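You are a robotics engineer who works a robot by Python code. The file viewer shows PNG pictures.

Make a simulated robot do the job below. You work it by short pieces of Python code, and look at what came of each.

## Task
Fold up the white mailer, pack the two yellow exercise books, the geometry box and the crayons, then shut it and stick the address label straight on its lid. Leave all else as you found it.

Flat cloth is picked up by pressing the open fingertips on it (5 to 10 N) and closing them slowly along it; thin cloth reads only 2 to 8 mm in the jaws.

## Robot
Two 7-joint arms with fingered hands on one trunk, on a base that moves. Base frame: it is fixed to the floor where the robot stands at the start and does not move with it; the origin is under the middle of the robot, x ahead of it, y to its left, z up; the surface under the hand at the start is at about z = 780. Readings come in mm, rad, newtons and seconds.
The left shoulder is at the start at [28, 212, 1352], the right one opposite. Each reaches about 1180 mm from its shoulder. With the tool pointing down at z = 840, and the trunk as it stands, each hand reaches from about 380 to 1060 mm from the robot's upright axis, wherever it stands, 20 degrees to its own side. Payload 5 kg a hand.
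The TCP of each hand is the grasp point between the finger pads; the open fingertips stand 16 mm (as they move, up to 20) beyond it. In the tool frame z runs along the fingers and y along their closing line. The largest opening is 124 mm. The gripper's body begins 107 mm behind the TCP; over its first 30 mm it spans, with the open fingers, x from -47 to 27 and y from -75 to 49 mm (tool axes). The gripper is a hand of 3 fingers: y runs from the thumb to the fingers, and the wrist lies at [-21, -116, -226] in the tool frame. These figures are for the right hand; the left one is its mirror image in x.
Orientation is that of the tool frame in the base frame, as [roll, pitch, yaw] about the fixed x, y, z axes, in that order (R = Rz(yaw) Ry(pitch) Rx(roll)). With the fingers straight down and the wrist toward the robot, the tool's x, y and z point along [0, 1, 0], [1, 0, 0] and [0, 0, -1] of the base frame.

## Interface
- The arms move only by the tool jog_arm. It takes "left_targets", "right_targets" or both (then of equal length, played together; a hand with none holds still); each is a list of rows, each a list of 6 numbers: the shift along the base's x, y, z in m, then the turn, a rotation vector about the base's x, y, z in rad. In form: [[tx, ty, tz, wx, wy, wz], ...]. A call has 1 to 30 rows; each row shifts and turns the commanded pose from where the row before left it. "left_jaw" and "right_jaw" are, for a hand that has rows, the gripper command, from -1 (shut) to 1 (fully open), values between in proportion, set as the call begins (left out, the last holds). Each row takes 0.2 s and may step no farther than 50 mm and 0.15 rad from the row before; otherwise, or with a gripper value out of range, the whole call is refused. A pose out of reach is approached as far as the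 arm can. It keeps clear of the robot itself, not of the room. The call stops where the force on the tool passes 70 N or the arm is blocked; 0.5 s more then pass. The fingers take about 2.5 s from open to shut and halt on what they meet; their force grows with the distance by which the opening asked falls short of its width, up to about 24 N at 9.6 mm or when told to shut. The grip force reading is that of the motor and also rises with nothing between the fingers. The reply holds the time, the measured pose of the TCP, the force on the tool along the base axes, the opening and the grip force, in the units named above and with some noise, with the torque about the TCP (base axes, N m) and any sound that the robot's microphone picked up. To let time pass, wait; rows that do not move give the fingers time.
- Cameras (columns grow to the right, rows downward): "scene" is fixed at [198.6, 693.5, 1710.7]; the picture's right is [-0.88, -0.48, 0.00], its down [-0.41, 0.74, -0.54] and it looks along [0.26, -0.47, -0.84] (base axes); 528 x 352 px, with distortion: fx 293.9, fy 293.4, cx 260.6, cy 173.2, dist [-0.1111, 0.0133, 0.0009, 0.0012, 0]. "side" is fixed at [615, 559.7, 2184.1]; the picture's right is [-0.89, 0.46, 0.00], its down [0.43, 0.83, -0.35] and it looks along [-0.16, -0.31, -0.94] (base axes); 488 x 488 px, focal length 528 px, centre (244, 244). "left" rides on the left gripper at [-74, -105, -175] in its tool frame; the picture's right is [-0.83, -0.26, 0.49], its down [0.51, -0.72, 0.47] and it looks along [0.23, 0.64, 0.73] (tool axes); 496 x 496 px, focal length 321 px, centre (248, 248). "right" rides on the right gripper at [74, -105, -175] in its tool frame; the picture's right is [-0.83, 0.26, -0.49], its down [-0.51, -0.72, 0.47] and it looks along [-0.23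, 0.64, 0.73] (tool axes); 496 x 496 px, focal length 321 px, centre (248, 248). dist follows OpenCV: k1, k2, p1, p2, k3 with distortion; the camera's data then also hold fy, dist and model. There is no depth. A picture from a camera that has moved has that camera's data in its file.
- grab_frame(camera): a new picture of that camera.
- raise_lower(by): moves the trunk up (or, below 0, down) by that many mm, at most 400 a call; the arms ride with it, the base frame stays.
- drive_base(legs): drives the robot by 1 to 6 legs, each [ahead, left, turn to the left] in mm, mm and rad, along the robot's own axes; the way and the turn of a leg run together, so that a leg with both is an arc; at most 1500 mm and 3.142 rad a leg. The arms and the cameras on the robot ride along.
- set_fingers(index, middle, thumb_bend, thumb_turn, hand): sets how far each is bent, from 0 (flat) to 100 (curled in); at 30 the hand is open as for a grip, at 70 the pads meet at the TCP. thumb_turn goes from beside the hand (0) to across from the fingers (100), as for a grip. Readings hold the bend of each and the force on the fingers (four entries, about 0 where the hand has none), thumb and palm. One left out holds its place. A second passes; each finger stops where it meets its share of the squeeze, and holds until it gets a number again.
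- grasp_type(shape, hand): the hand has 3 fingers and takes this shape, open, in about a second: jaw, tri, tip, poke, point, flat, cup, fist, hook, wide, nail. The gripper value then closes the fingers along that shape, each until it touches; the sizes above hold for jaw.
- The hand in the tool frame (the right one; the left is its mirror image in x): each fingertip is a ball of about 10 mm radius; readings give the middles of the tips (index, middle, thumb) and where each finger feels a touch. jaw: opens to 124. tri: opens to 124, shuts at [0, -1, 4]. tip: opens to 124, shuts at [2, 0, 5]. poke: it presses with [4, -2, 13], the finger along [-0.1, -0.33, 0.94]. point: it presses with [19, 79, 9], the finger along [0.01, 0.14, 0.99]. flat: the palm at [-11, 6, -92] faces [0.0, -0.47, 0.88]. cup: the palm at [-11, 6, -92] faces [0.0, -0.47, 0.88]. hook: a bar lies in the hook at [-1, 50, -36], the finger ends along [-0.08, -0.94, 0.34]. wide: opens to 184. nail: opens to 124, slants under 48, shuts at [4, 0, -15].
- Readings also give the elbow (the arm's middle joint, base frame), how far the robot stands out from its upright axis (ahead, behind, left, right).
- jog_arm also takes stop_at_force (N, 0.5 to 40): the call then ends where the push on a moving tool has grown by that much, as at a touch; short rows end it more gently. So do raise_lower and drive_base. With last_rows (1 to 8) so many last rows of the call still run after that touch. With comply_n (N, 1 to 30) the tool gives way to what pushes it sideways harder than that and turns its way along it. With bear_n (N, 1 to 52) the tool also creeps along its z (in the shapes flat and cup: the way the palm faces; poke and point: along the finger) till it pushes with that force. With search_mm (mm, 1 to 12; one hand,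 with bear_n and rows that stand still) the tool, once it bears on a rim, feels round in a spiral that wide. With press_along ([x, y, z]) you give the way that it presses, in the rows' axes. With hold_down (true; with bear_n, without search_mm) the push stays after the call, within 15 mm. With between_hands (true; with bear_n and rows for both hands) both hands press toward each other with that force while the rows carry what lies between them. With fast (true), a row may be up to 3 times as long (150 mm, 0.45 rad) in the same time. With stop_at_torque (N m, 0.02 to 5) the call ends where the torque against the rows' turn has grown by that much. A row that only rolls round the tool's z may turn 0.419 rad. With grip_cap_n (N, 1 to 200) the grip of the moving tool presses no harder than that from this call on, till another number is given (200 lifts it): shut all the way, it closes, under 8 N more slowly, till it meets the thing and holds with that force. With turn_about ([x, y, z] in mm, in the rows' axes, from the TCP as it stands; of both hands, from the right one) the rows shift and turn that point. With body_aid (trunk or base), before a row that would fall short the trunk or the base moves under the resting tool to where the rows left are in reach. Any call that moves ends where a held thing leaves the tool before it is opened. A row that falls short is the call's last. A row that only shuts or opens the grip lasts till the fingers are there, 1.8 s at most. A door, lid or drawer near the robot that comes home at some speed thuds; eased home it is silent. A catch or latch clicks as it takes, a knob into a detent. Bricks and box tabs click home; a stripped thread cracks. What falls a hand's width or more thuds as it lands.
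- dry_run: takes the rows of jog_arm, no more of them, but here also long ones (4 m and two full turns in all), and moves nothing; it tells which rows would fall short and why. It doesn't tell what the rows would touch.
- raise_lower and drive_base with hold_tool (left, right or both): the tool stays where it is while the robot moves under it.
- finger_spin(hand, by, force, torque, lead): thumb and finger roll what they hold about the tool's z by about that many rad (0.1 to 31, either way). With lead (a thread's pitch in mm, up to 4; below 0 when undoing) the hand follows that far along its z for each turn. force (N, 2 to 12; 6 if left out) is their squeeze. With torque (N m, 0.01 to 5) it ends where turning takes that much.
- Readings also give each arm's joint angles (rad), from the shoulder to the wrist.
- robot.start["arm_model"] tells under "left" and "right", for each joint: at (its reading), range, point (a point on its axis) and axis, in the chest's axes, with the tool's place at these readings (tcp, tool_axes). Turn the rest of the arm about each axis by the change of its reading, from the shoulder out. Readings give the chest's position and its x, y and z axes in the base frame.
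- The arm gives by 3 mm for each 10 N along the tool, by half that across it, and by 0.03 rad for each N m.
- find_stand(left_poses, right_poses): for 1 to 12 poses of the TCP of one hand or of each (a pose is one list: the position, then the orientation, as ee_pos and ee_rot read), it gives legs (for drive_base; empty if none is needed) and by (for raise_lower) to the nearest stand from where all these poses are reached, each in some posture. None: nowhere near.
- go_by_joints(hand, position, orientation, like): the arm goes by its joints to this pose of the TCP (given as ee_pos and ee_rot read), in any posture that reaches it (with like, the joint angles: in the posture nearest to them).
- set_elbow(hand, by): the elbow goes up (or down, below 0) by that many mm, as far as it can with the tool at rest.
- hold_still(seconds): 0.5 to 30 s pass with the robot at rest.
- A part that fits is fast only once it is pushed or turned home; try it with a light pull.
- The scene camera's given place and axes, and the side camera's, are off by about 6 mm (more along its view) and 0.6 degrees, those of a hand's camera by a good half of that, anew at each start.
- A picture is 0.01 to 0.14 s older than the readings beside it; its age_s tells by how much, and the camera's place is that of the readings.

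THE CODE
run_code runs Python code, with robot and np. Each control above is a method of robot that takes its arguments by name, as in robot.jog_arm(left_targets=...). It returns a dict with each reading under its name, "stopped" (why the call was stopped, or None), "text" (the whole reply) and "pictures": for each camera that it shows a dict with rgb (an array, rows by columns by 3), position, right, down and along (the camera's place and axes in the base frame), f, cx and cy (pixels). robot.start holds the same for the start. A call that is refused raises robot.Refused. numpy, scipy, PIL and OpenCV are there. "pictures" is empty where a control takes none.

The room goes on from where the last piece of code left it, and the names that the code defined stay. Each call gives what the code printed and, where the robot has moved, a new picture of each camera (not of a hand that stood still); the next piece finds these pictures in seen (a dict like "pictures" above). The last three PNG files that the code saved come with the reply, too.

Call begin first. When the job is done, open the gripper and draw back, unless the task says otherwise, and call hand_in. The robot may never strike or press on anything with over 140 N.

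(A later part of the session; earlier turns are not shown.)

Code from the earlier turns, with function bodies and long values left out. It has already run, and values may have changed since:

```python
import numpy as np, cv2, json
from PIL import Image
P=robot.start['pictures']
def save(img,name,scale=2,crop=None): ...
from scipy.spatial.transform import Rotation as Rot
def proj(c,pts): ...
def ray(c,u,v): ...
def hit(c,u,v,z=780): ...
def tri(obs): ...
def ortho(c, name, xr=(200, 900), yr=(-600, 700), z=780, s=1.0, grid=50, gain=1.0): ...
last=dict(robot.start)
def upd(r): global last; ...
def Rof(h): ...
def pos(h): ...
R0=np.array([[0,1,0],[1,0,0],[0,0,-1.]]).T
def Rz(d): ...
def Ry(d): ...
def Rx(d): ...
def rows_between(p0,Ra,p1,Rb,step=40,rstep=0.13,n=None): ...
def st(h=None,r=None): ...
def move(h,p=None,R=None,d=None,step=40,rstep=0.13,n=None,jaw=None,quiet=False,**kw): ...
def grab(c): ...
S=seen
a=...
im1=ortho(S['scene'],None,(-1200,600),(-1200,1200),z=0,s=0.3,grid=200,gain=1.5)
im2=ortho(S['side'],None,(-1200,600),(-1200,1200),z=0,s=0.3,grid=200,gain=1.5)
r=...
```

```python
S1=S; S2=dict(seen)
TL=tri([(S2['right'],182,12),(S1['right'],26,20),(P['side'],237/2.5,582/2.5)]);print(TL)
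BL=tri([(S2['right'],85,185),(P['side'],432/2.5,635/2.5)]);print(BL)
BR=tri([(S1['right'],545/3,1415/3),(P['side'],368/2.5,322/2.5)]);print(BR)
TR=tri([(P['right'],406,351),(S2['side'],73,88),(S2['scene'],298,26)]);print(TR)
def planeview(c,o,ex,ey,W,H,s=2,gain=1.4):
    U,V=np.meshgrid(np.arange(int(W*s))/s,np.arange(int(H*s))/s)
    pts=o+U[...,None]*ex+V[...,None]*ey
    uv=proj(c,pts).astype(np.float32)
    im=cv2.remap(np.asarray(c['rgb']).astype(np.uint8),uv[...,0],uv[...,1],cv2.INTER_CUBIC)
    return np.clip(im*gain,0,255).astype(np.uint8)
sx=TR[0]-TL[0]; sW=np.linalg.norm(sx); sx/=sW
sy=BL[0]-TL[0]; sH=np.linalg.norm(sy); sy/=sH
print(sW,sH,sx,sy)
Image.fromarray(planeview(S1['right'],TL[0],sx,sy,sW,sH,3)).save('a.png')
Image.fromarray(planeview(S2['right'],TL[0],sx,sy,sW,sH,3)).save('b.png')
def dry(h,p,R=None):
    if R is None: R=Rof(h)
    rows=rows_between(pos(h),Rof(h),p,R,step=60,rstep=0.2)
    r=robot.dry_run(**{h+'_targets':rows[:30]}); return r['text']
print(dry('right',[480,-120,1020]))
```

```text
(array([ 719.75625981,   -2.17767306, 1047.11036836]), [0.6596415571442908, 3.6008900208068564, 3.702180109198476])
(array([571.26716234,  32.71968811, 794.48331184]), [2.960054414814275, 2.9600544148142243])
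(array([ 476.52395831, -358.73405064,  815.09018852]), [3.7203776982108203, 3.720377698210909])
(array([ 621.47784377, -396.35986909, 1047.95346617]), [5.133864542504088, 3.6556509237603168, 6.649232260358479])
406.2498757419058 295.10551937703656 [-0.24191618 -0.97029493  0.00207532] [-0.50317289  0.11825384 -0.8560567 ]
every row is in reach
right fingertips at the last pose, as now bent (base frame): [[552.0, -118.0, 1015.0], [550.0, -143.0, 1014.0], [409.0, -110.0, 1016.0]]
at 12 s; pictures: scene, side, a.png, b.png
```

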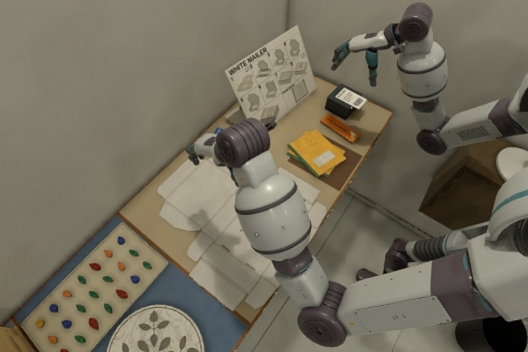

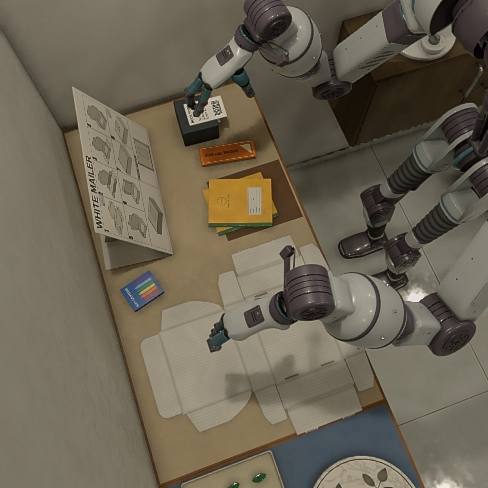

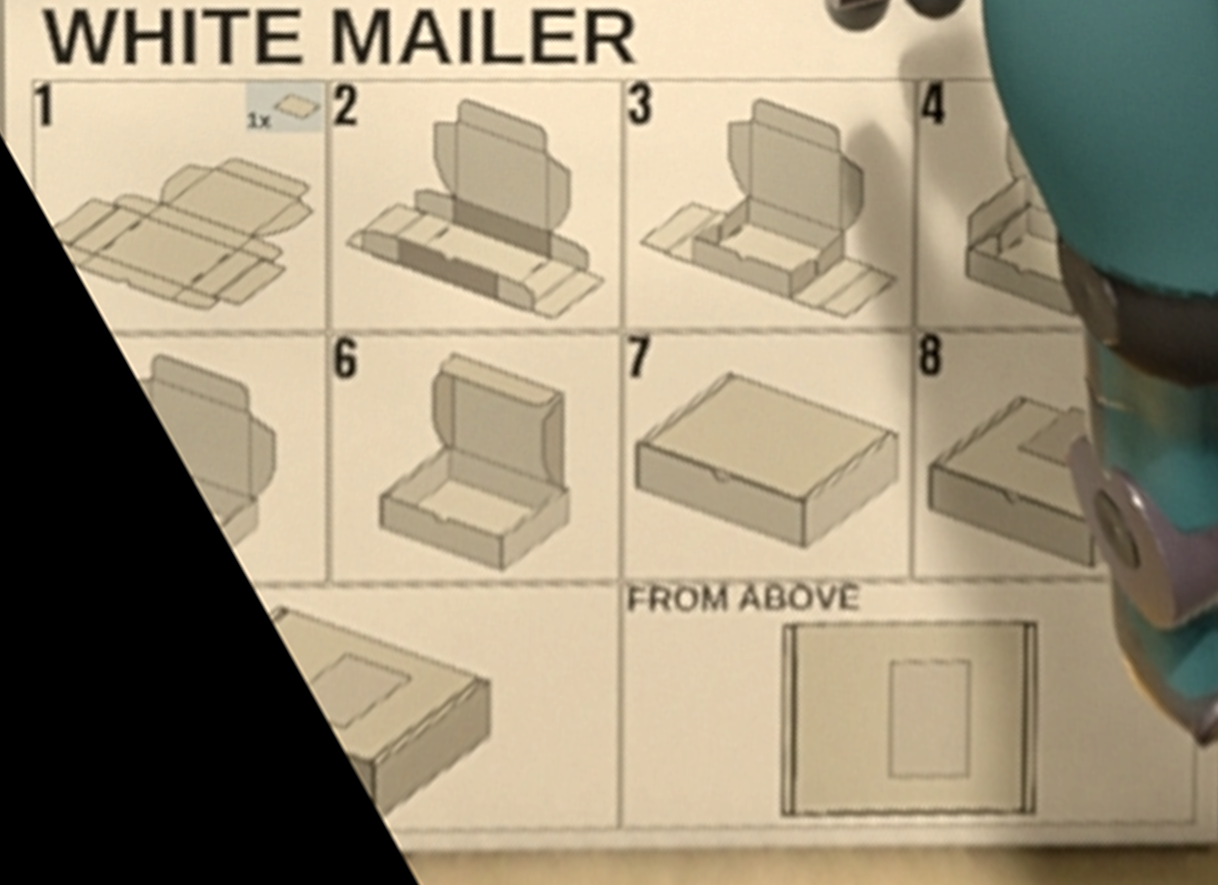

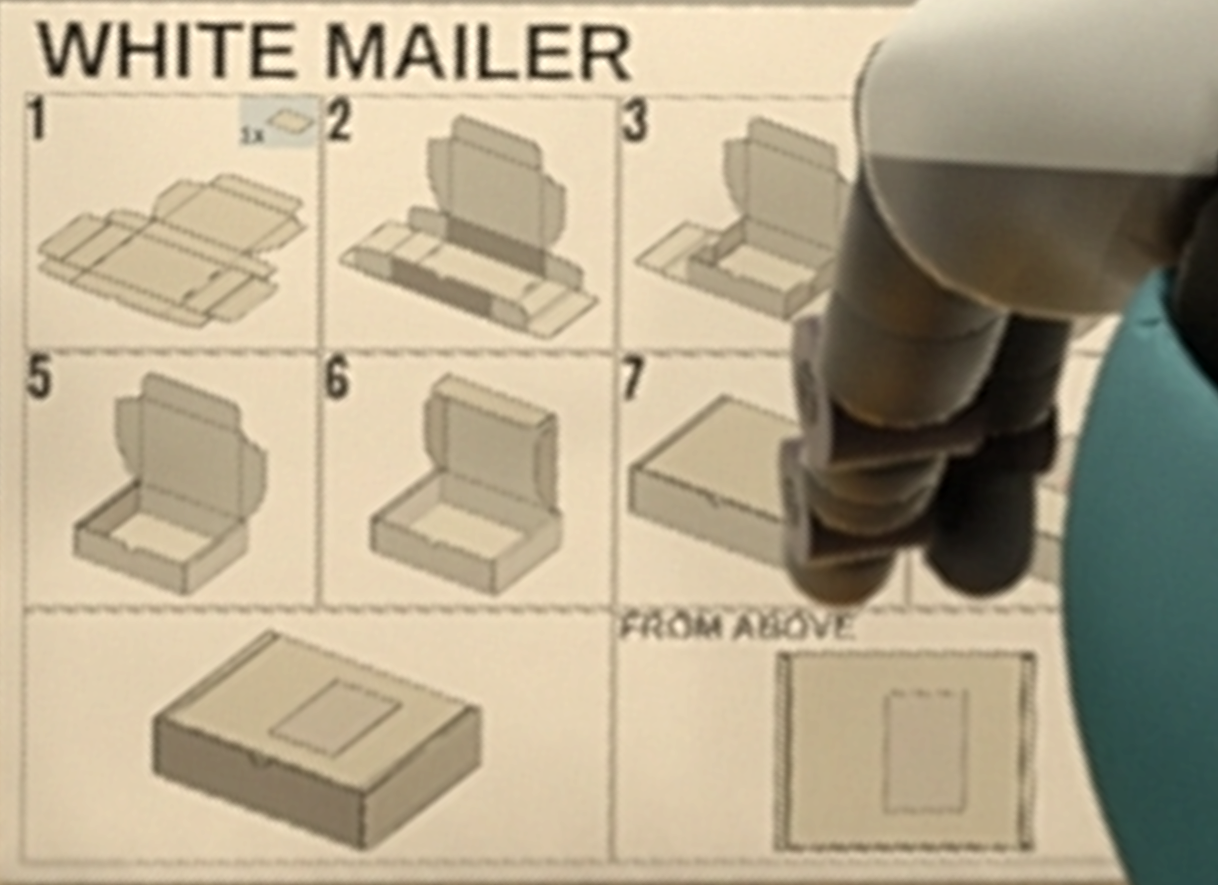

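```python
views=[]
def snap(h):
    c=grab(h); c=dict(c); c['tcp']=pos(h); c['R']=Rof(h); c['hand']=h; views.append(c); return c
def reach(h,p,R=None):
    t=dry(h,p,R); ok='every row is in reach' in t
    if not ok: print('DRY:',t)
    return ok
def go(h,p,R=None,**kw):
    if R is None: R=Rof(h)
    if not reach(h,p,R): raise RuntimeError('out of reach')
    r=move(h,p,R,**kw)
    if r['stopped'] and 'stop_at_force' not in kw: print(r['text']); raise RuntimeError('stopped')
    return r
RT=Rz(-7)@R0
snap('left')
go('left',[420,480,1030],RT); snap('left')
go('left',[350,560,1000],RT); snap('left')
for i in range(3): save(views[i],f'v{i}.png',2)
```

```text
left p [418.2, 478.7, 1028.3] rot [3.139, 0.001, 1.45] F [-0.3, -0.2, 0.1] w 123.6 gf 0.1 ff [0.1, 0.1, 0.0, 0.1, 0.1, 0.0] elb [-10.1, 629.8, 964.8] stop None
left p [350.6, 560.1, 1001.2] rot [3.139, 0.001, 1.45] F [0.6, 0.3, -0.1] w 123.6 gf 0.2 ff [0.0, 0.1, 0.1, 0.0, 0.1, 0.1] elb [-109.1, 652.9, 956.3] stop None
at 15 s; pictures: scene, left, side, v0.png, v1.png, v2.png
```

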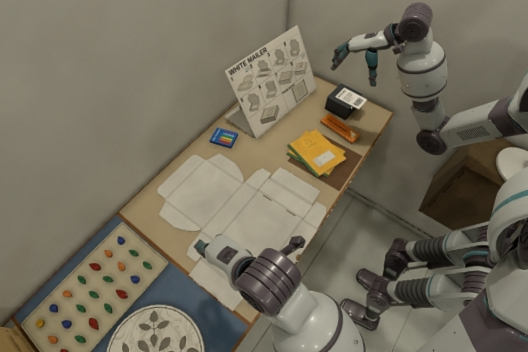

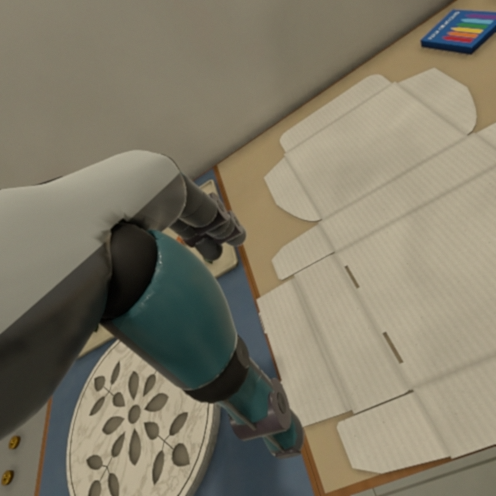

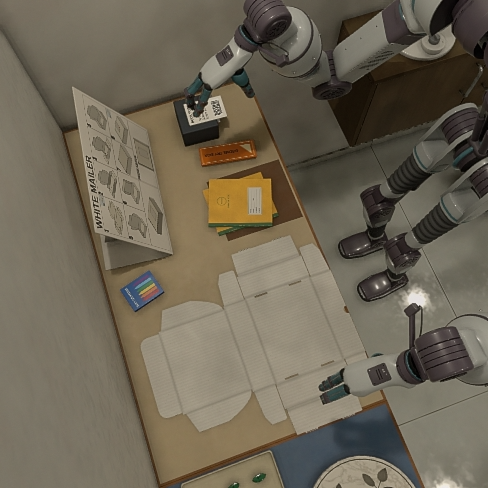

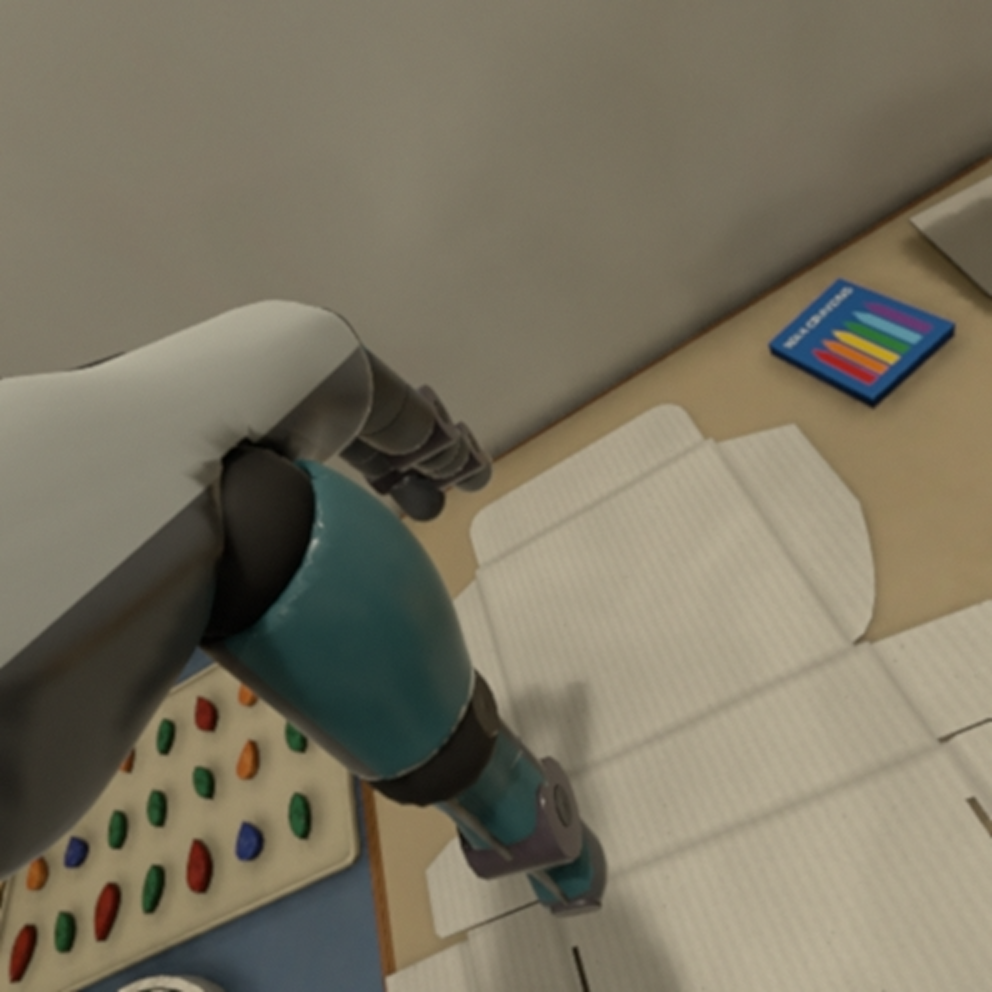

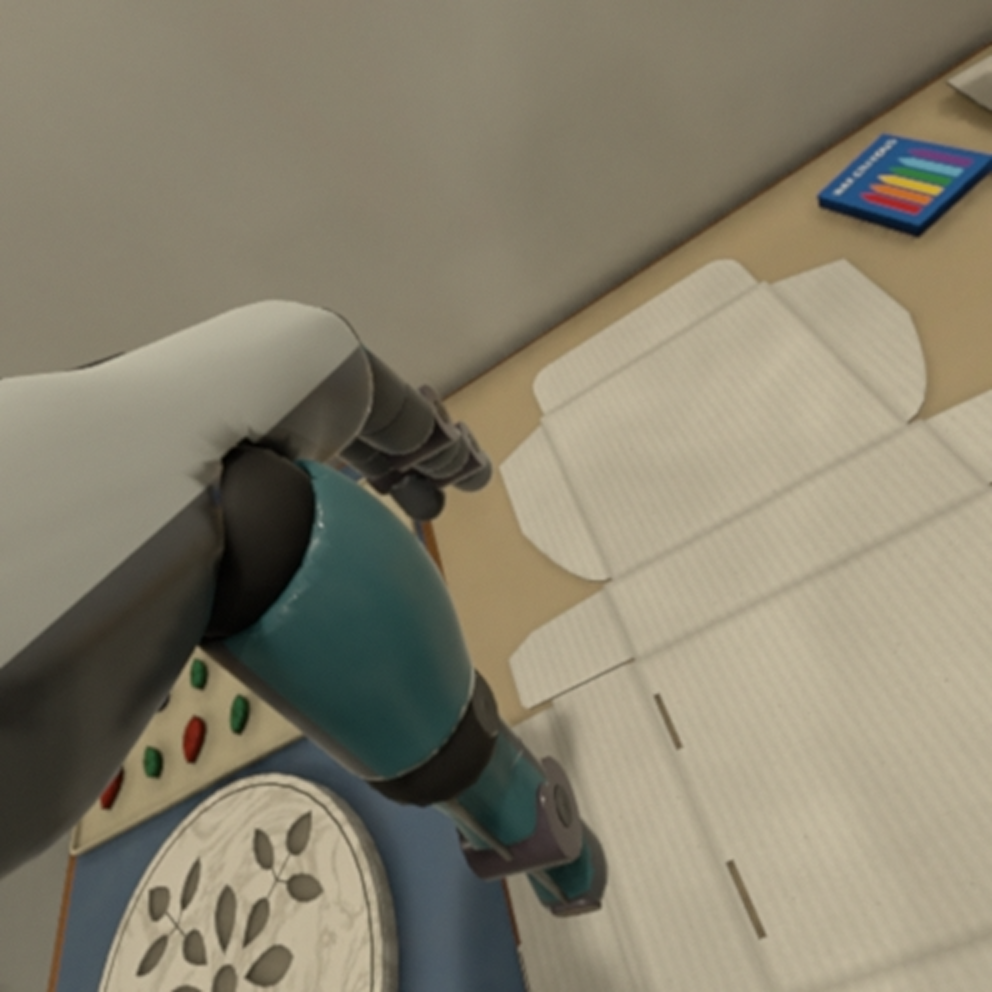

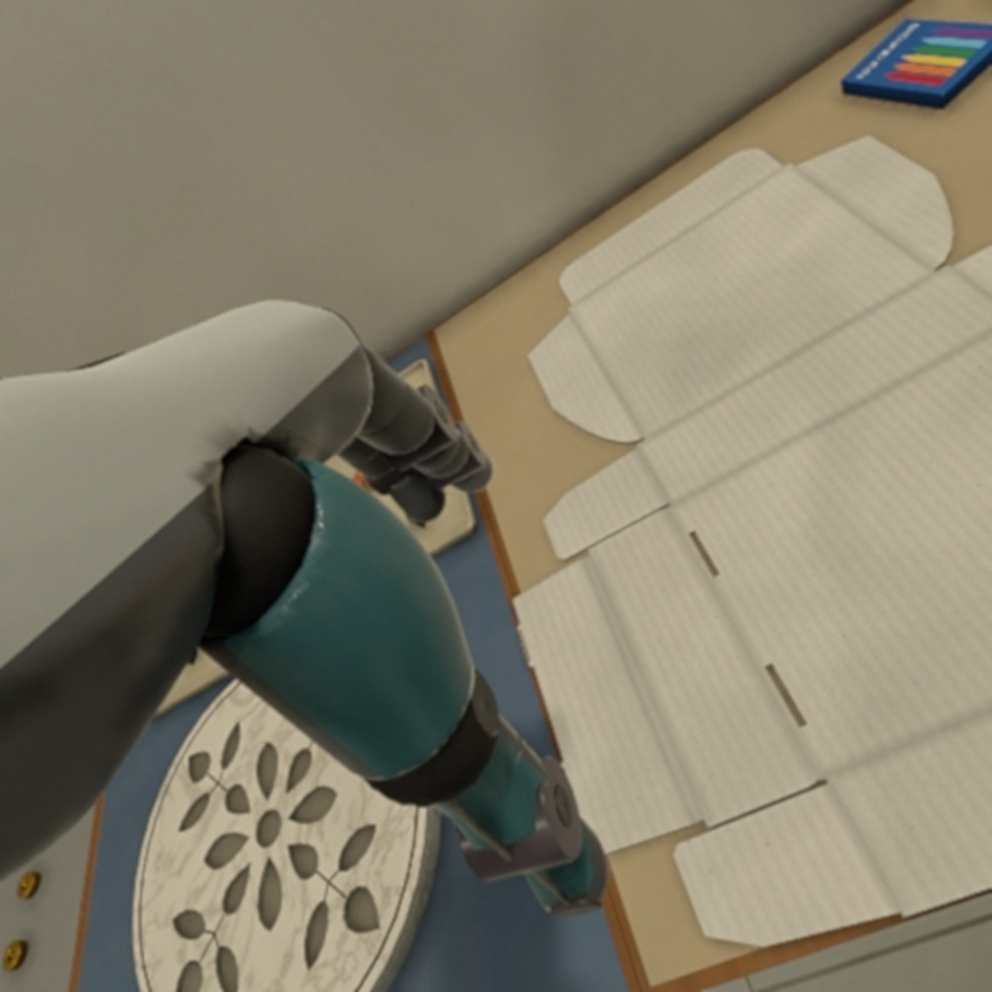

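```python
side1=dict(seen['side']); scene1=dict(seen['scene'])
go('left',[350,380,1030],RT); snap('left')
go('left',[480,330,1060],RT); snap('left')
ims=[ortho(views[i],None,(180,800),(50,680),z=781,s=1.1,gain=1.2) for i in (2,3,4)]+[ortho(side1,None,(180,800),(50,680),z=781,s=1.1,gain=1.4)]
Image.fromarray(np.vstack([np.hstack(ims[:2]),np.hstack(ims[2:])])).save('a.png')
```

```text
left p [352.0, 380.4, 1028.7] rot [-3.14, -0.006, 1.446] F [-0.4, 0.2, 0.7] w 123.6 gf 0.0 ff [0.0, 0.0, 0.0, 0.1, 0.1, 0.0] elb [-19.3, 585.8, 935.7] stop None
left p [478.1, 330.7, 1059.1] rot [-3.139, 0.002, 1.445] F [-0.4, 0.1, 0.1] w 123.6 gf 0.0 ff [0.0, 0.0, 0.1, 0.1, 0.0, 0.0] elb [101.6, 536.0, 972.8] stop None
at 18 s; pictures: scene, left, side, a.png
```

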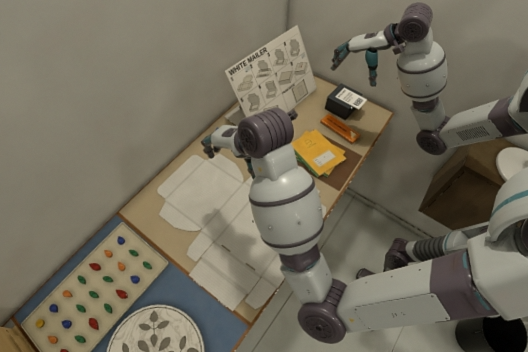

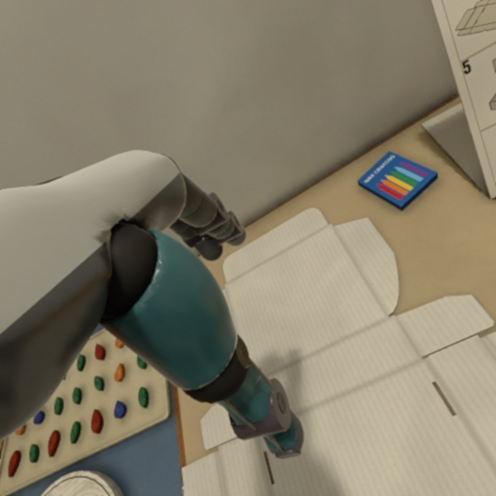

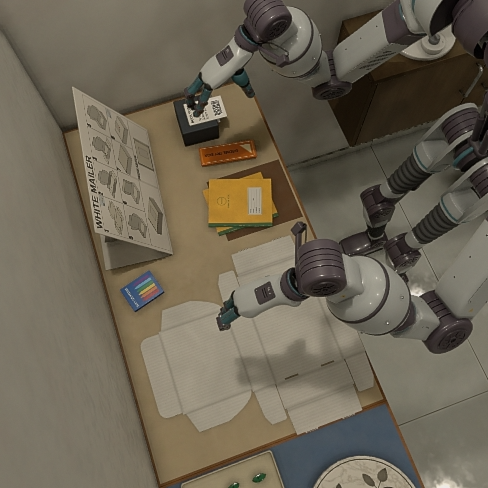

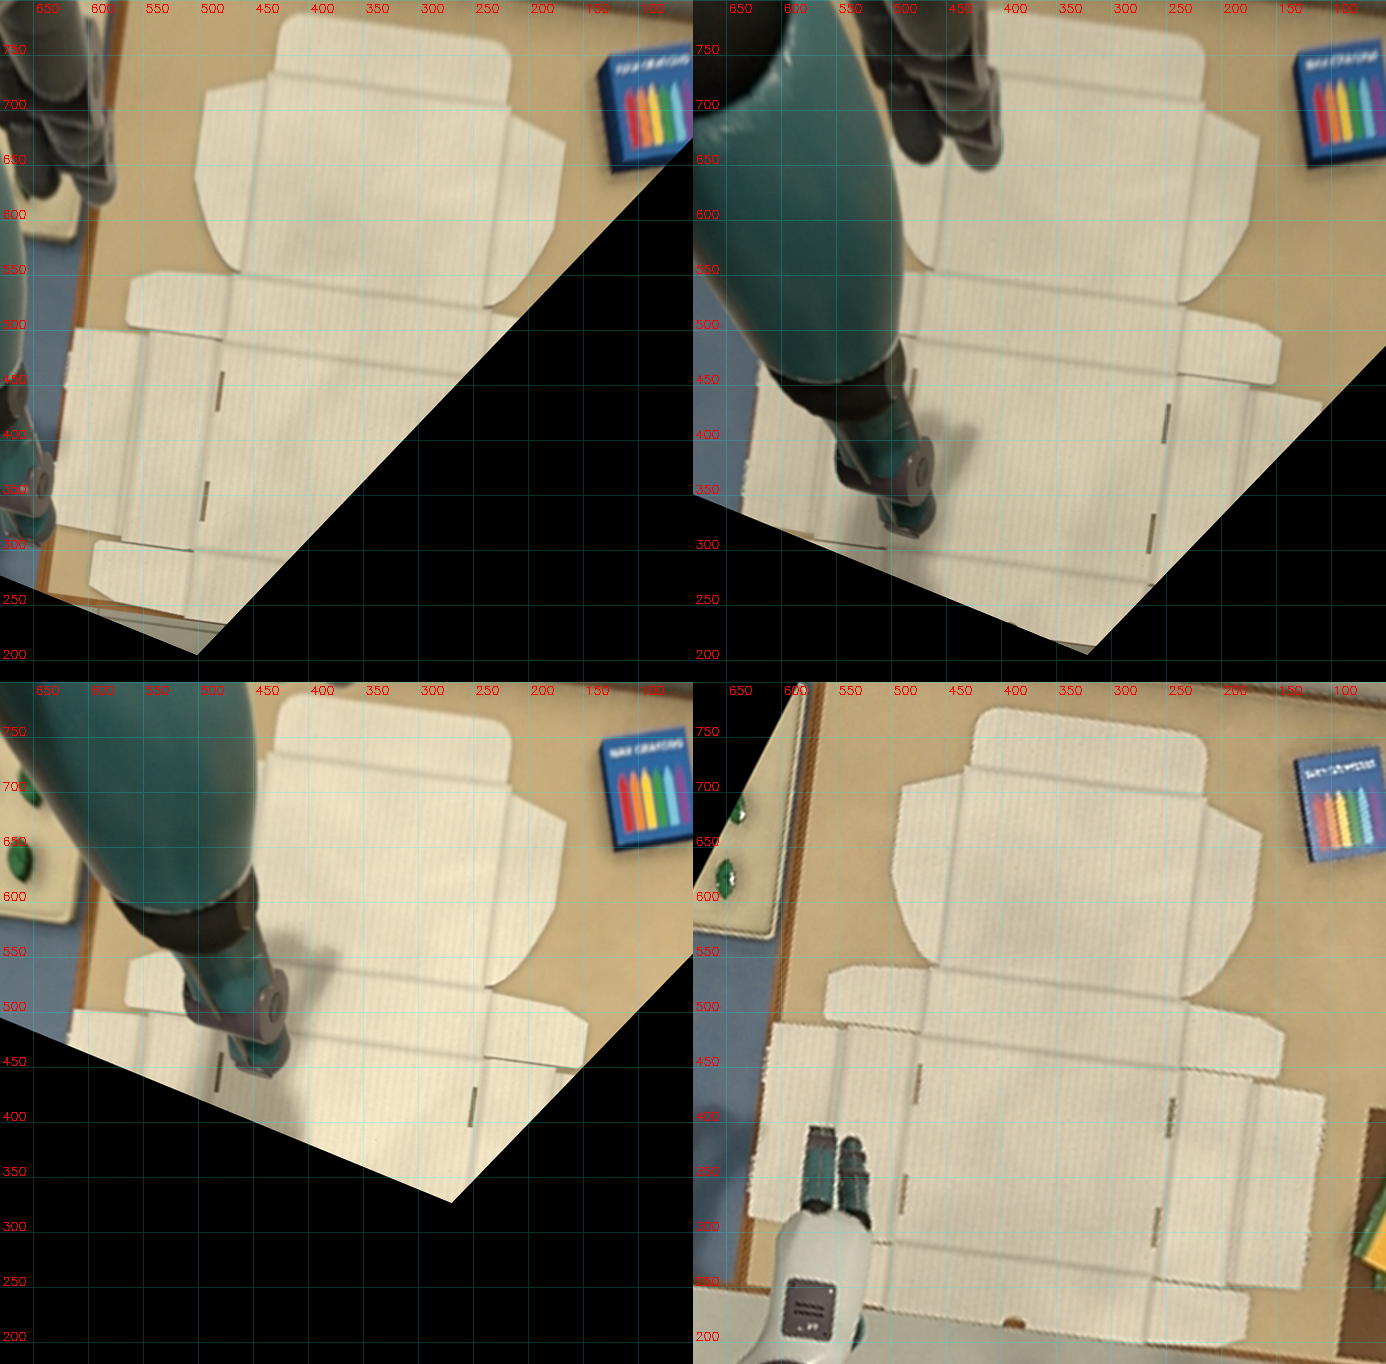

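```python
TH=-7.3
RTt=Rz(TH); OT=np.array([378.,372.,780.])
def W(u,v=None,w=None):
    p=np.array([u,v,w],float) if v is not None else np.asarray(u,float)
    return OT+p@RTt.T
def Tt(p): return (np.asarray(p,float)-OT)@RTt
RT=RTt@R0
def base_to(u,v,dth=0,**kw):
    x,y,th=last['robot x, y, heading']; tgt=W(u,v,0)
    d=np.array([tgt[0]-x,tgt[1]-y]); c,s=np.cos(th),np.sin(th)
    leg=[c*d[0]+s*d[1],-s*d[0]+c*d[1],0]
    turn=np.radians(TH+dth)-th
    legs=[leg]+([[0,0,turn]] if abs(turn)>0.02 else [])
    r=upd(robot.drive_base(legs=legs,**kw)); x,y,th=r['robot x, y, heading']
    print('base',Tt([x,y,780]).round(1),np.degrees(th)-TH,r['stopped']); return r
print(Tt([*last['robot x, y, heading'][:2],780]))
base_to(-590,0,stop_at_force=15)
def stT(h=None):
    for hh in ([h] if h else ['left','right']):
        R=RTt.T@Rof(hh)
        print(hh,'T',Tt(pos(hh)).round(1),'z',R[:,2].round(2),'y',R[:,1].round(2),'F',(np.array(last[hh+'_contact_force'])@RTt).round(1),'w',last[hh+'_grip_width'],'ff',last[hh+'_finger forces'],'elb',Tt(last[hh+'_elbow']).round(0),'q',np.round(last[hh+'_joint angles'],2),'stop',last.get('stopped'))
st=stT
stT()
```

```text
[-550.92571778 -268.68096972    0.        ]
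base [-584.2    1.7    0. ] 0.25261911989087427 None
left T [ 68.7 242.8 278.9] z [-0. -0. -1.] y [ 1.  0. -0.] F [ 0.7 -0.6  0.4] w 123.6 ff [0.1, 0.0, 0.0, 0.1, 0.0, 0.0] elb [-330.  400.  191.] q [ 0.7   0.4  -0.17  2.1   0.38 -1.83  0.35] stop None
right T [ -34.2 -271.   300.9] z [ 0.01  0.01 -1.  ] y [1.   0.01 0.01] F [-0.3 -0.2  0.1] w 123.7 ff [0.0, 0.0, 0.0, 0.1, 0.0, 0.0] elb [-382. -354.  150.] q [ 0.55  0.31  0.09  2.37  0.36 -2.01  0.18] stop None
at 24 s; pictures: scene, right, left, side
```

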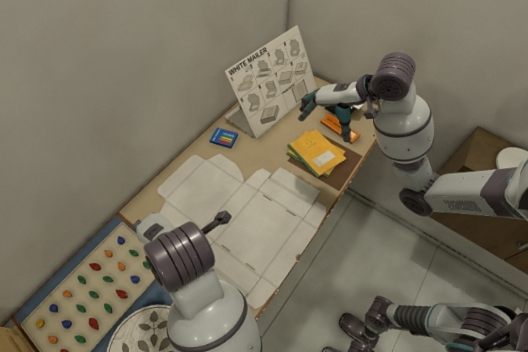

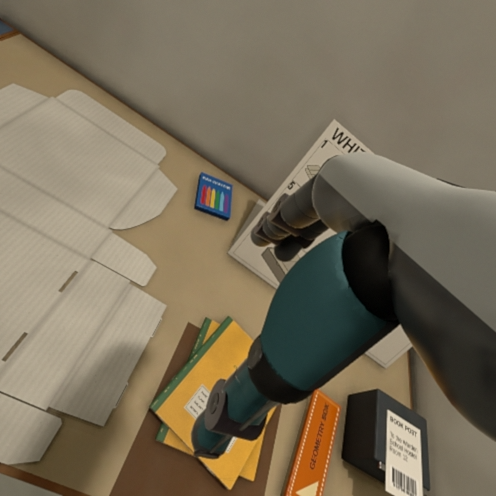

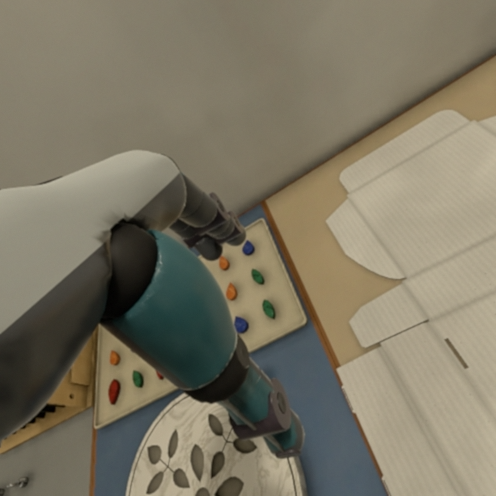

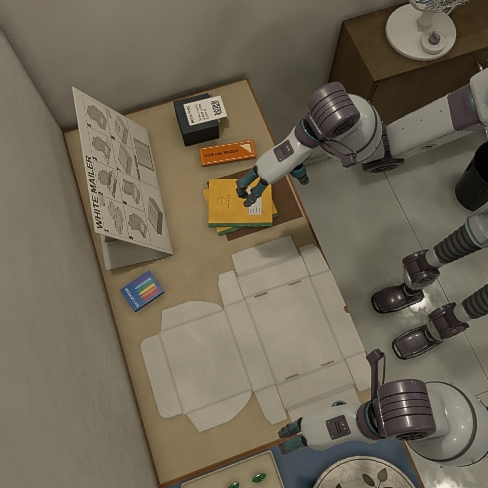

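```python
def ori(yaw=0,pitch=0,roll=0): return RTt@Rz(yaw)@Ry(-pitch)@Rx(roll)@R0
def goT(h,p,R=None,**kw): return go(h,W(p),R,**kw)
goT('left',[0,170,170],ori(-45,15))
goT('right',[60,-90,160],ori(0,0))
c=snap('left'); save(c,'a.png',2)
```

```text
left T [  0.3 170.8 170.6] z [ 0.18 -0.19 -0.97] y [ 0.68 -0.68  0.26] F [-0.   0.1  0.2] w 123.6 ff [0.0, 0.0, 0.0, 0.0, 0.0, 0.1] elb [-474.  442.  157.] q [ 0.35  0.5  -0.12  2.12  0.92 -1.26 -0.35] stop None
right T [ 60.1 -89.8 161. ] z [-0. -0. -1.] y [ 1. -0. -0.] F [-0.4  1.1  0. ] w 123.7 ff [0.1, 0.1, 0.1, 0.0, 0.0, 0.0] elb [-371. -295.  139.] q [ 0.56  0.22 -0.38  2.04  0.07 -1.67  0.44] stop None
at 28 s; pictures: scene, right, left, side, a.png
```

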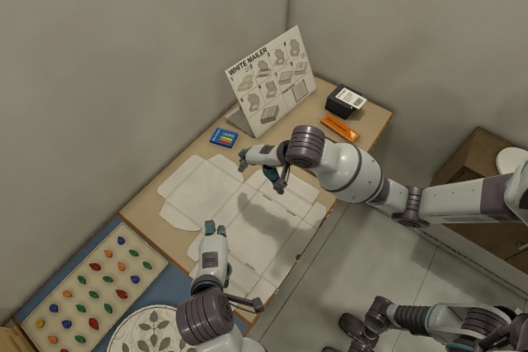

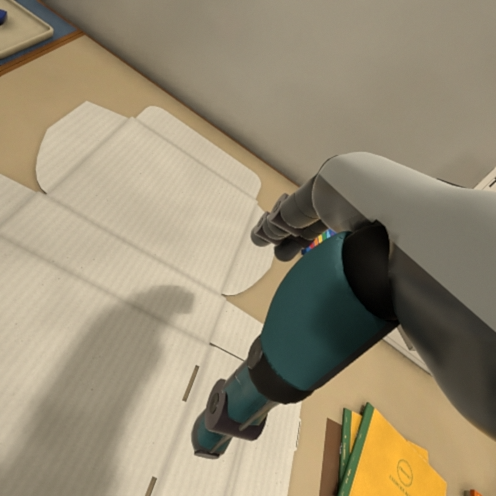

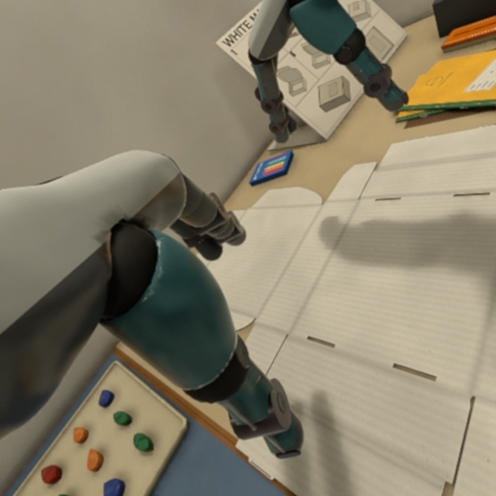

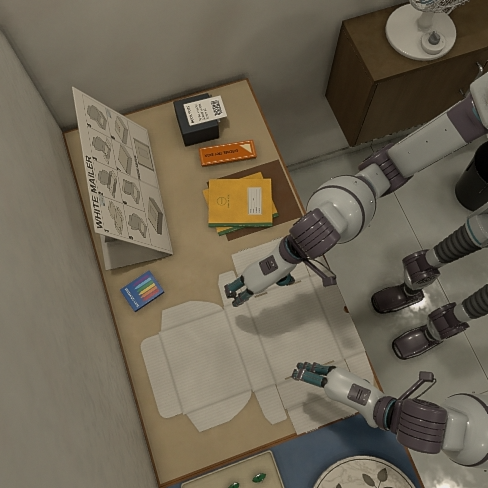

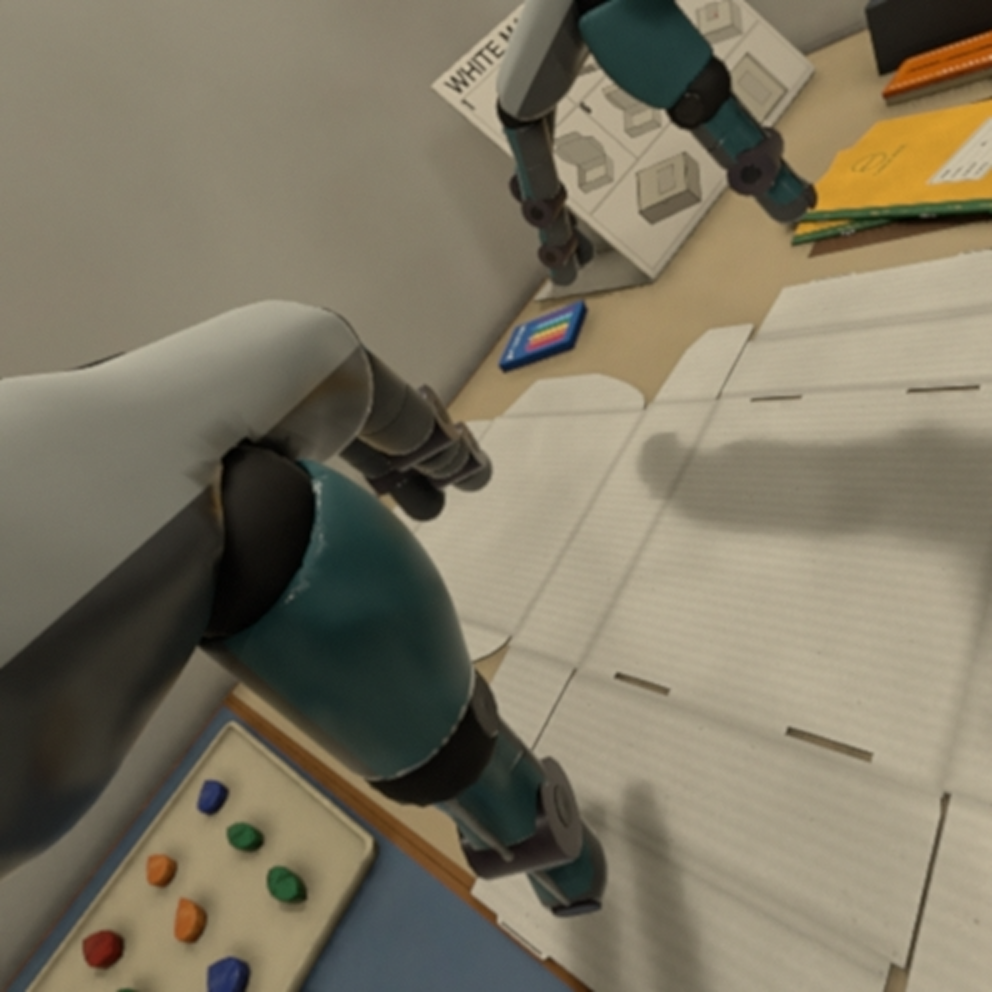

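```python
goT('left',[20,120,200],ori(-45,25))
goT('right',[60,-90,120],ori(0,0))
def handview(c,h,s=2.0):
    R=Rof(h);p=pos(h)
    o=p+R[:,1]*130+R[:,2]*(-150)
    im=planeview(c,o,-R[:,1],R[:,2],240,190,s,1.6)
    for y in range(-100,121,20):
        q=int((130-y)*s); cv2.line(im,(q,0),(q,6),(255,0,0),1); cv2.putText(im,str(y),(q-8,16),0,0.3,(255,0,0),1)
    for z in range(-140,41,20):
        q=int((z+150)*s); cv2.line(im,(0,q),(6,q),(255,0,0),1); cv2.putText(im,str(z),(8,q+3),0,0.3,(255,0,0),1)
    for t in last[h+'_fingertips']:
        uv=proj(c,p+R@np.array(t)); o2,d=ray(c,*uv); n=R[:,0]; q=o2+d*((p-o2)@n)/(d@n); tt=R.T@(q-p)
        cv2.circle(im,(int((130-tt[1])*s),int((tt[2]+150)*s)),int(10*s),(0,255,0),1)
    return im
def jaw(h,val,n=3,**kw):
    return upd(robot.jog_arm(**{h+'_targets':[[0]*6]*n,h+'_jaw':val},**kw))
def shape(h,s): return upd(robot.grasp_type(shape=s,hand=h))
ims=[]
def rec(t):
    im=handview(grab('left'),'right'); cv2.putText(im,t,(40,370),0,0.7,(255,0,0),2); ims.append(im); print(t,last['right_fingertips'],last['right_bend'],last['right_grip_width'])
rec('jaw')
jaw('right',-1,8); rec('jaw shut')
shape('right','nail'); rec('nail')
jaw('right',-0.3,8); rec('nail -.3')
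jaw('right',-1,8); rec('nail shut')
shape('right','poke'); rec('poke')
shape('right','point'); rec('point')
shape('right','flat'); rec('flat')
shape('right','wide'); rec('wide')
Image.fromarray(np.vstack([np.hstack(ims[i:i+3]) for i in (0,3,6)])).save('a.png')
```

```text
left T [ 17.1 120.7 199.4] z [ 0.3  -0.29 -0.91] y [ 0.64 -0.65  0.42] F [ 0.4 -0.5 -0.9] w 123.7 ff [0.0, 0.1, 0.0, 0.0, 0.0, 0.0] elb [-470.  411.  142.] q [ 0.36  0.42 -0.14  2.14  0.9  -1.14 -0.37] stop None
right T [ 60.6 -91.1 120.1] z [-0. -0. -1.] y [ 1. -0. -0.] F [-0.   0.3 -0.4] w 123.7 ff [0.0, 0.0, 0.1, 0.0, 0.0, 0.1] elb [-395. -299.  130.] q [ 0.52  0.22 -0.38  2.    0.05 -1.58  0.44] stop None
jaw [[8.5, 71.1, 4.3], [-15.9, 72.4, 5.1], [0.2, -71.8, 2.4]] [30.0, 30.0, 30.0, 97.0] 123.7
jaw shut [[6.1, 6.3, 4.8], [-14.9, 1.4, 3.1], [-2.0, -5.9, 1.5]] [70.0, 72.0, 71.0, 100.0] 0.0
nail [[1.7, 67.2, 3.7], [-13.2, -6.0, -53.8], [-1.7, -68.2, 3.4]] [32.0, 92.0, 32.0, 98.0] 113.5
nail -.3 [[4.0, 32.0, -13.8], [-13.1, -3.6, -56.5], [3.3, -32.1, -16.9]] [66.0, 93.0, 48.0, 100.0] 43.2
nail shut [[6.8, 5.0, -14.9], [-12.9, -2.8, -69.9], [1.4, -8.5, -16.4]] [76.0, 100.0, 55.0, 100.0] 0.0
poke [[3.8, 6.1, 4.6], [-13.4, -3.5, -50.8], [15.0, -0.4, -46.8]] [70.0, 90.0, 100.0, 92.0] 0.0
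point [[17.9, 78.6, -1.0], [-13.5, -9.2, -62.8], [23.2, 39.8, -32.1]] [27.0, 96.0, 98.0, 64.0] 0.0
flat [[16.1, 113.7, -24.3], [-15.9, 121.0, -13.2], [51.8, 68.4, -57.5]] [4.0, 6.0, 33.0, 15.0] 119.1
wide [[8.3, 100.4, -20.4], [-15.4, 105.2, -18.0], [11.7, -92.5, -11.2]] [14.0, 14.0, 0.0, 78.0] 153.3
at 49 s; pictures: scene, right, left, side, a.png
```

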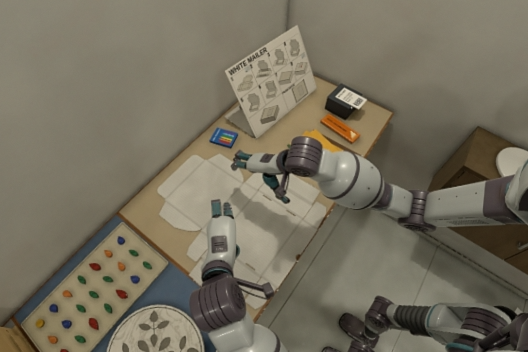

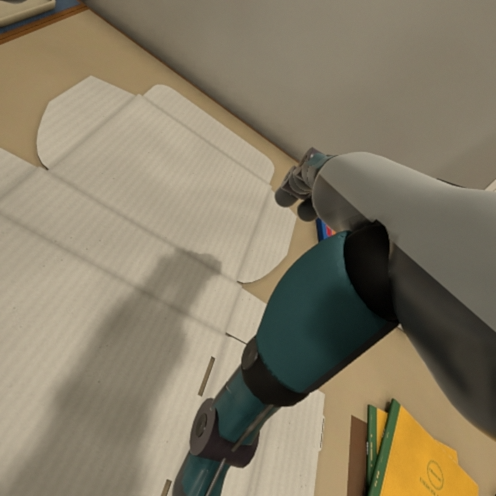

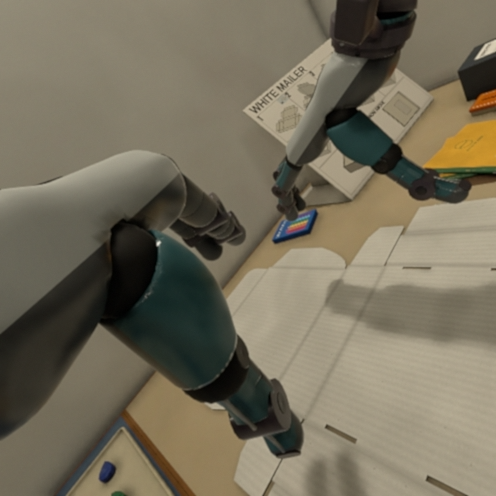

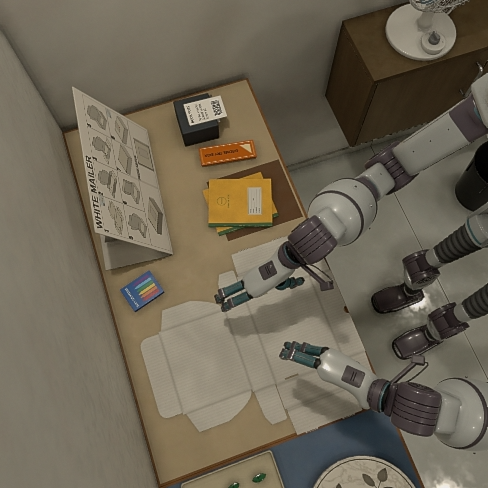

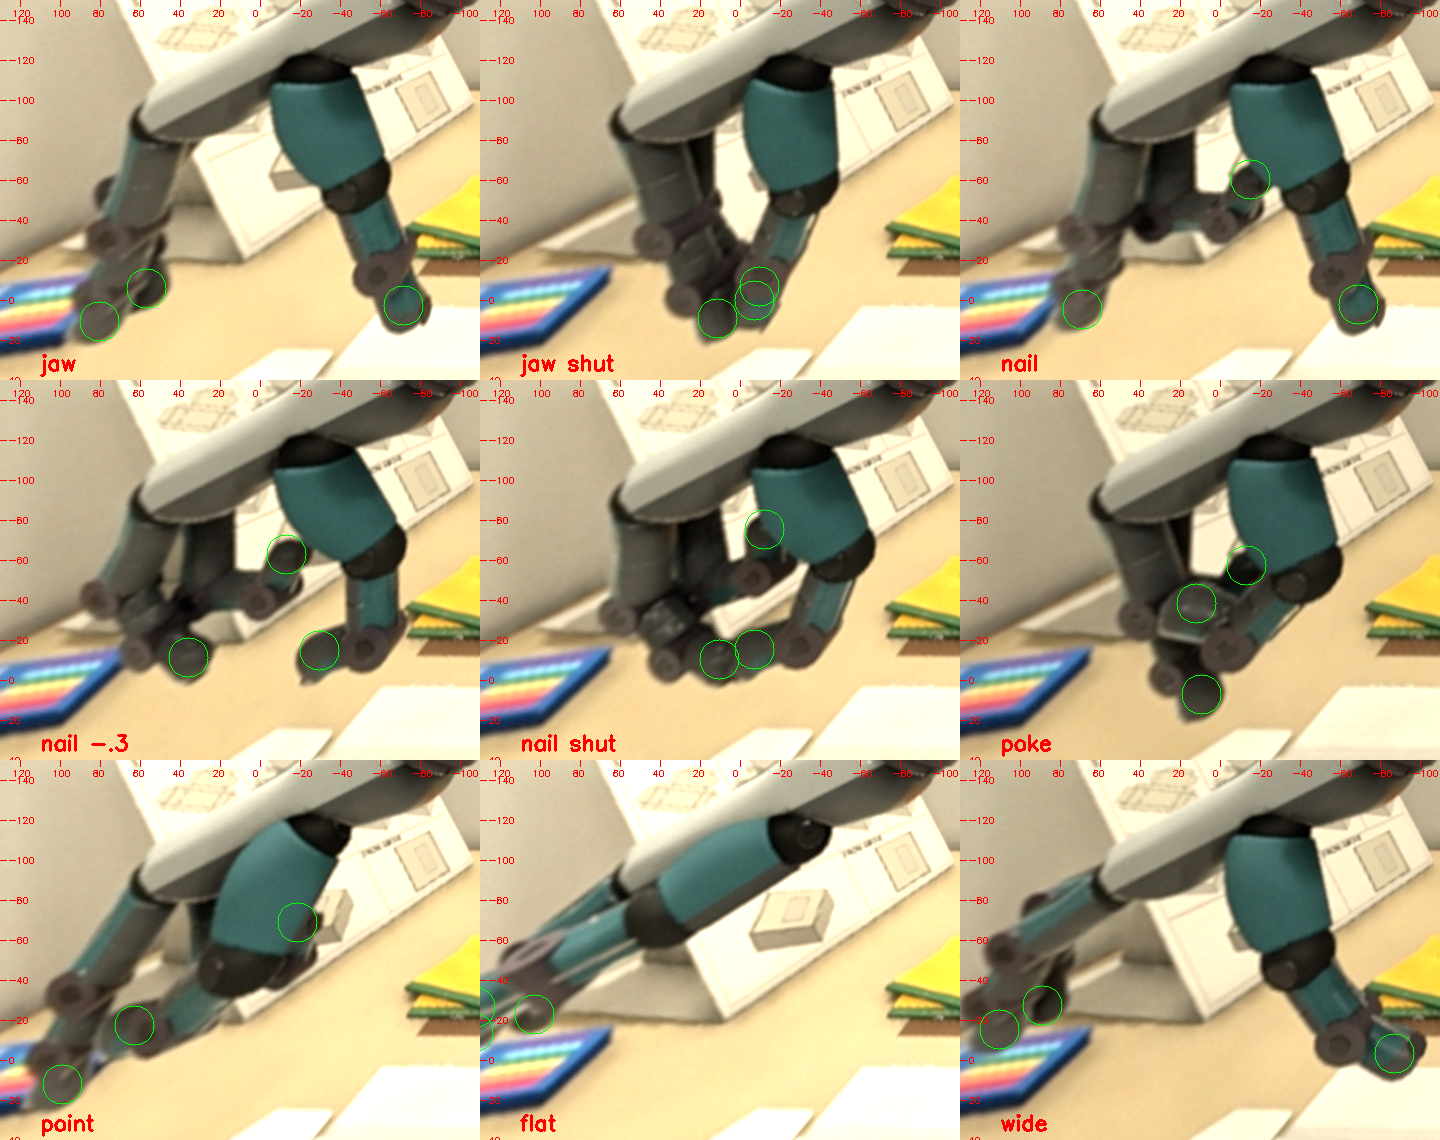

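```python
def tipl(h,i): return np.array(last[h+'_fingertips'][i],float)
def tip(h,i): return Tt(pos(h)+Rof(h)@tipl(h,i))
def tipto(h,i,p,R=None,**kw):
    if R is None: R=Rof(h)
    return go(h,W(p)-R@tipl(h,i),R,**kw)
def dT(h,d,**kw): return move(h,d=RTt@np.asarray(d,float),**kw)
def FT(h): return np.array(last[h+'_contact_force'])@RTt
def hold(t=0.5): return upd(robot.hold_still(seconds=t))
goT('left',[-20,200,200],ori(-20,15))
shape('right','poke'); hold(1)
print(last['right_fingertips'])
def probe(h,i,u,v,R,w0=30,depth=30,f=2.5):
    tipto(h,i,[u,v,w0],R,quiet=True)
    r=dT(h,[0,0,-depth],step=2,stop_at_force=f,quiet=True)
    hold(0.5); print('probe',tip(h,i).round(1),FT(h).round(1),last[h+'_finger forces'],r['stopped'])
    return r
tipto('right',0,[0,-60,80],ori(0,20))
r=probe('right',0,0,-60,ori(0,20)); print(r['text'])
dT('right',[0,0,40],quiet=True)
r=probe('right',0,200,-220,ori(0,20))
dT('right',[0,0,40],quiet=True)
r=probe('right',0,200,-80,ori(0,20))
dT('right',[0,0,60],quiet=True)
```

```text
left T [-18.  198.8 202.1] z [ 0.24 -0.1  -0.96] y [ 0.91 -0.32  0.26] F [ 0.6 -0.  -0.7] w 123.7 ff [0.0, 0.1, 0.1, 0.1, 0.0, 0.1] elb [-512.  388.  124.] q [ 0.26  0.37 -0.04  2.32  0.49 -1.36  0.01] stop None
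[[4.2, 0.8, 4.2], [-13.4, -3.9, -56.5], [8.3, -4.8, -50.3]]
right T [ -2.2 -64.   82.9] z [ 0.34  0.01 -0.94] y [0.94 0.01 0.34] F [-0.4 -0.2 -0.2] w 0.0 ff [0.0, 0.0, 0.0, 0.0, 0.0, 0.0] elb [-534. -315.  106.] q [ 0.21  0.26 -0.48  2.15 -0.3  -1.15  0.6 ] stop None
probe [ -0.3 -60.2  12. ] [ 0.7 -0.2  0.3] [0.8, 0.0, 0.0, 0.0, 0.1, 0.0] stopped in row 12 (right hand): the force on the tool changed by as much as was asked; the commanded pose now lies on the row's line, as far along as the tool got
time: 58.1
left_ee_pos: [386.0, 571.2, 980.3]
left_ee_rot: [2.876, 0.008, 1.097]
left_contact_force: [0.5, -0.2, 0.2]
left_ft_torque: [0.01, 0.01, -0.01]
left_grip_width: 123.7
left_grasp_force: 0.0
left_shape: jaw
left_bend: [30.0, 30.0, 30.0, 97.0]
left_finger forces: [0.1, 0.0, 0.0, 0.1, 0.1, 0.1]
left_fingertips: [[-9.1, 71.0, 4.3], [16.1, 72.4, 5.0], [-0.2, -72.1, 1.8]]
left_joint angles: [0.265, 0.37, -0.038, 2.318, 0.492, -1.365, 0.014]
left_elbow: [-82.2, 821.9, 907.2]
right_ee_pos: [366.8, 309.2, 795.2]
right_ee_rot: [2.79, 0.004, 1.443]
right_contact_force: [-0.4, 0.7, 0.7]
right_ft_torque: [-0.02, 0.0, 0.0]
right_grip_width: 0.0
right_grasp_force: 0.0
right_shape: poke
right_bend: [71.0, 93.0, 100.0, 100.0]
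right_finger forces: [0.4, 0.0, 0.0, 0.1, 0.1, 0.0]
right_fingertips: [[3.5, 1.2, 4.2], [-13.4, -3.9, -56.5], [8.3, -4.8, -50.3]]
right_touch: [[3.8, -2.4, 12.1], -, -]
right_joint angles: [0.157, 0.255, -0.483, 2.033, -0.377, -1.005, 0.665]
right_elbow: [-218.5, 136.4, 883.2]
right joints allow a turn about the tool's z of: [0.349, -5.236]
trunk travel left (down, up): [-535.0, 29.0]
robot x, y, heading: [-201.3, 447.8, -0.121]
stands out: [661.0, 260.0, 463.0, 399.0]
chest position: [-194.9, 448.1, 1356.0]
chest axes: [[0.9658, -0.116, -0.2317], [0.1192, 0.9929, 0.0], [0.2301, -0.0276, 0.9728]]
stops so far: 1
stopped in row 12 (right hand): the force on the tool changed by as much as was asked; the commanded pose now lies on the row's line, as far along as the tool got
probe [ 203.1 -216.4    8.6] [-0.4 -0.9  0.5] [0.4, 0.1, 0.0, 0.1, 0.0, 0.0] stopped in row 13 (right hand): the force on the tool changed by as much as was asked; the commanded pose now lies on the row's line, as far along as the tool got
probe [201.8 -82.3  11.3] [-0.4  0.2  2.2] [2.0, 0.0, 0.1, 0.0, 0.1, 0.1] stopped in row 12 (right hand): the force on the tool changed by as much as was asked; the commanded pose now lies on the row's line, as far along as the tool got
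at 72 s; pictures: scene, right, left, side
```

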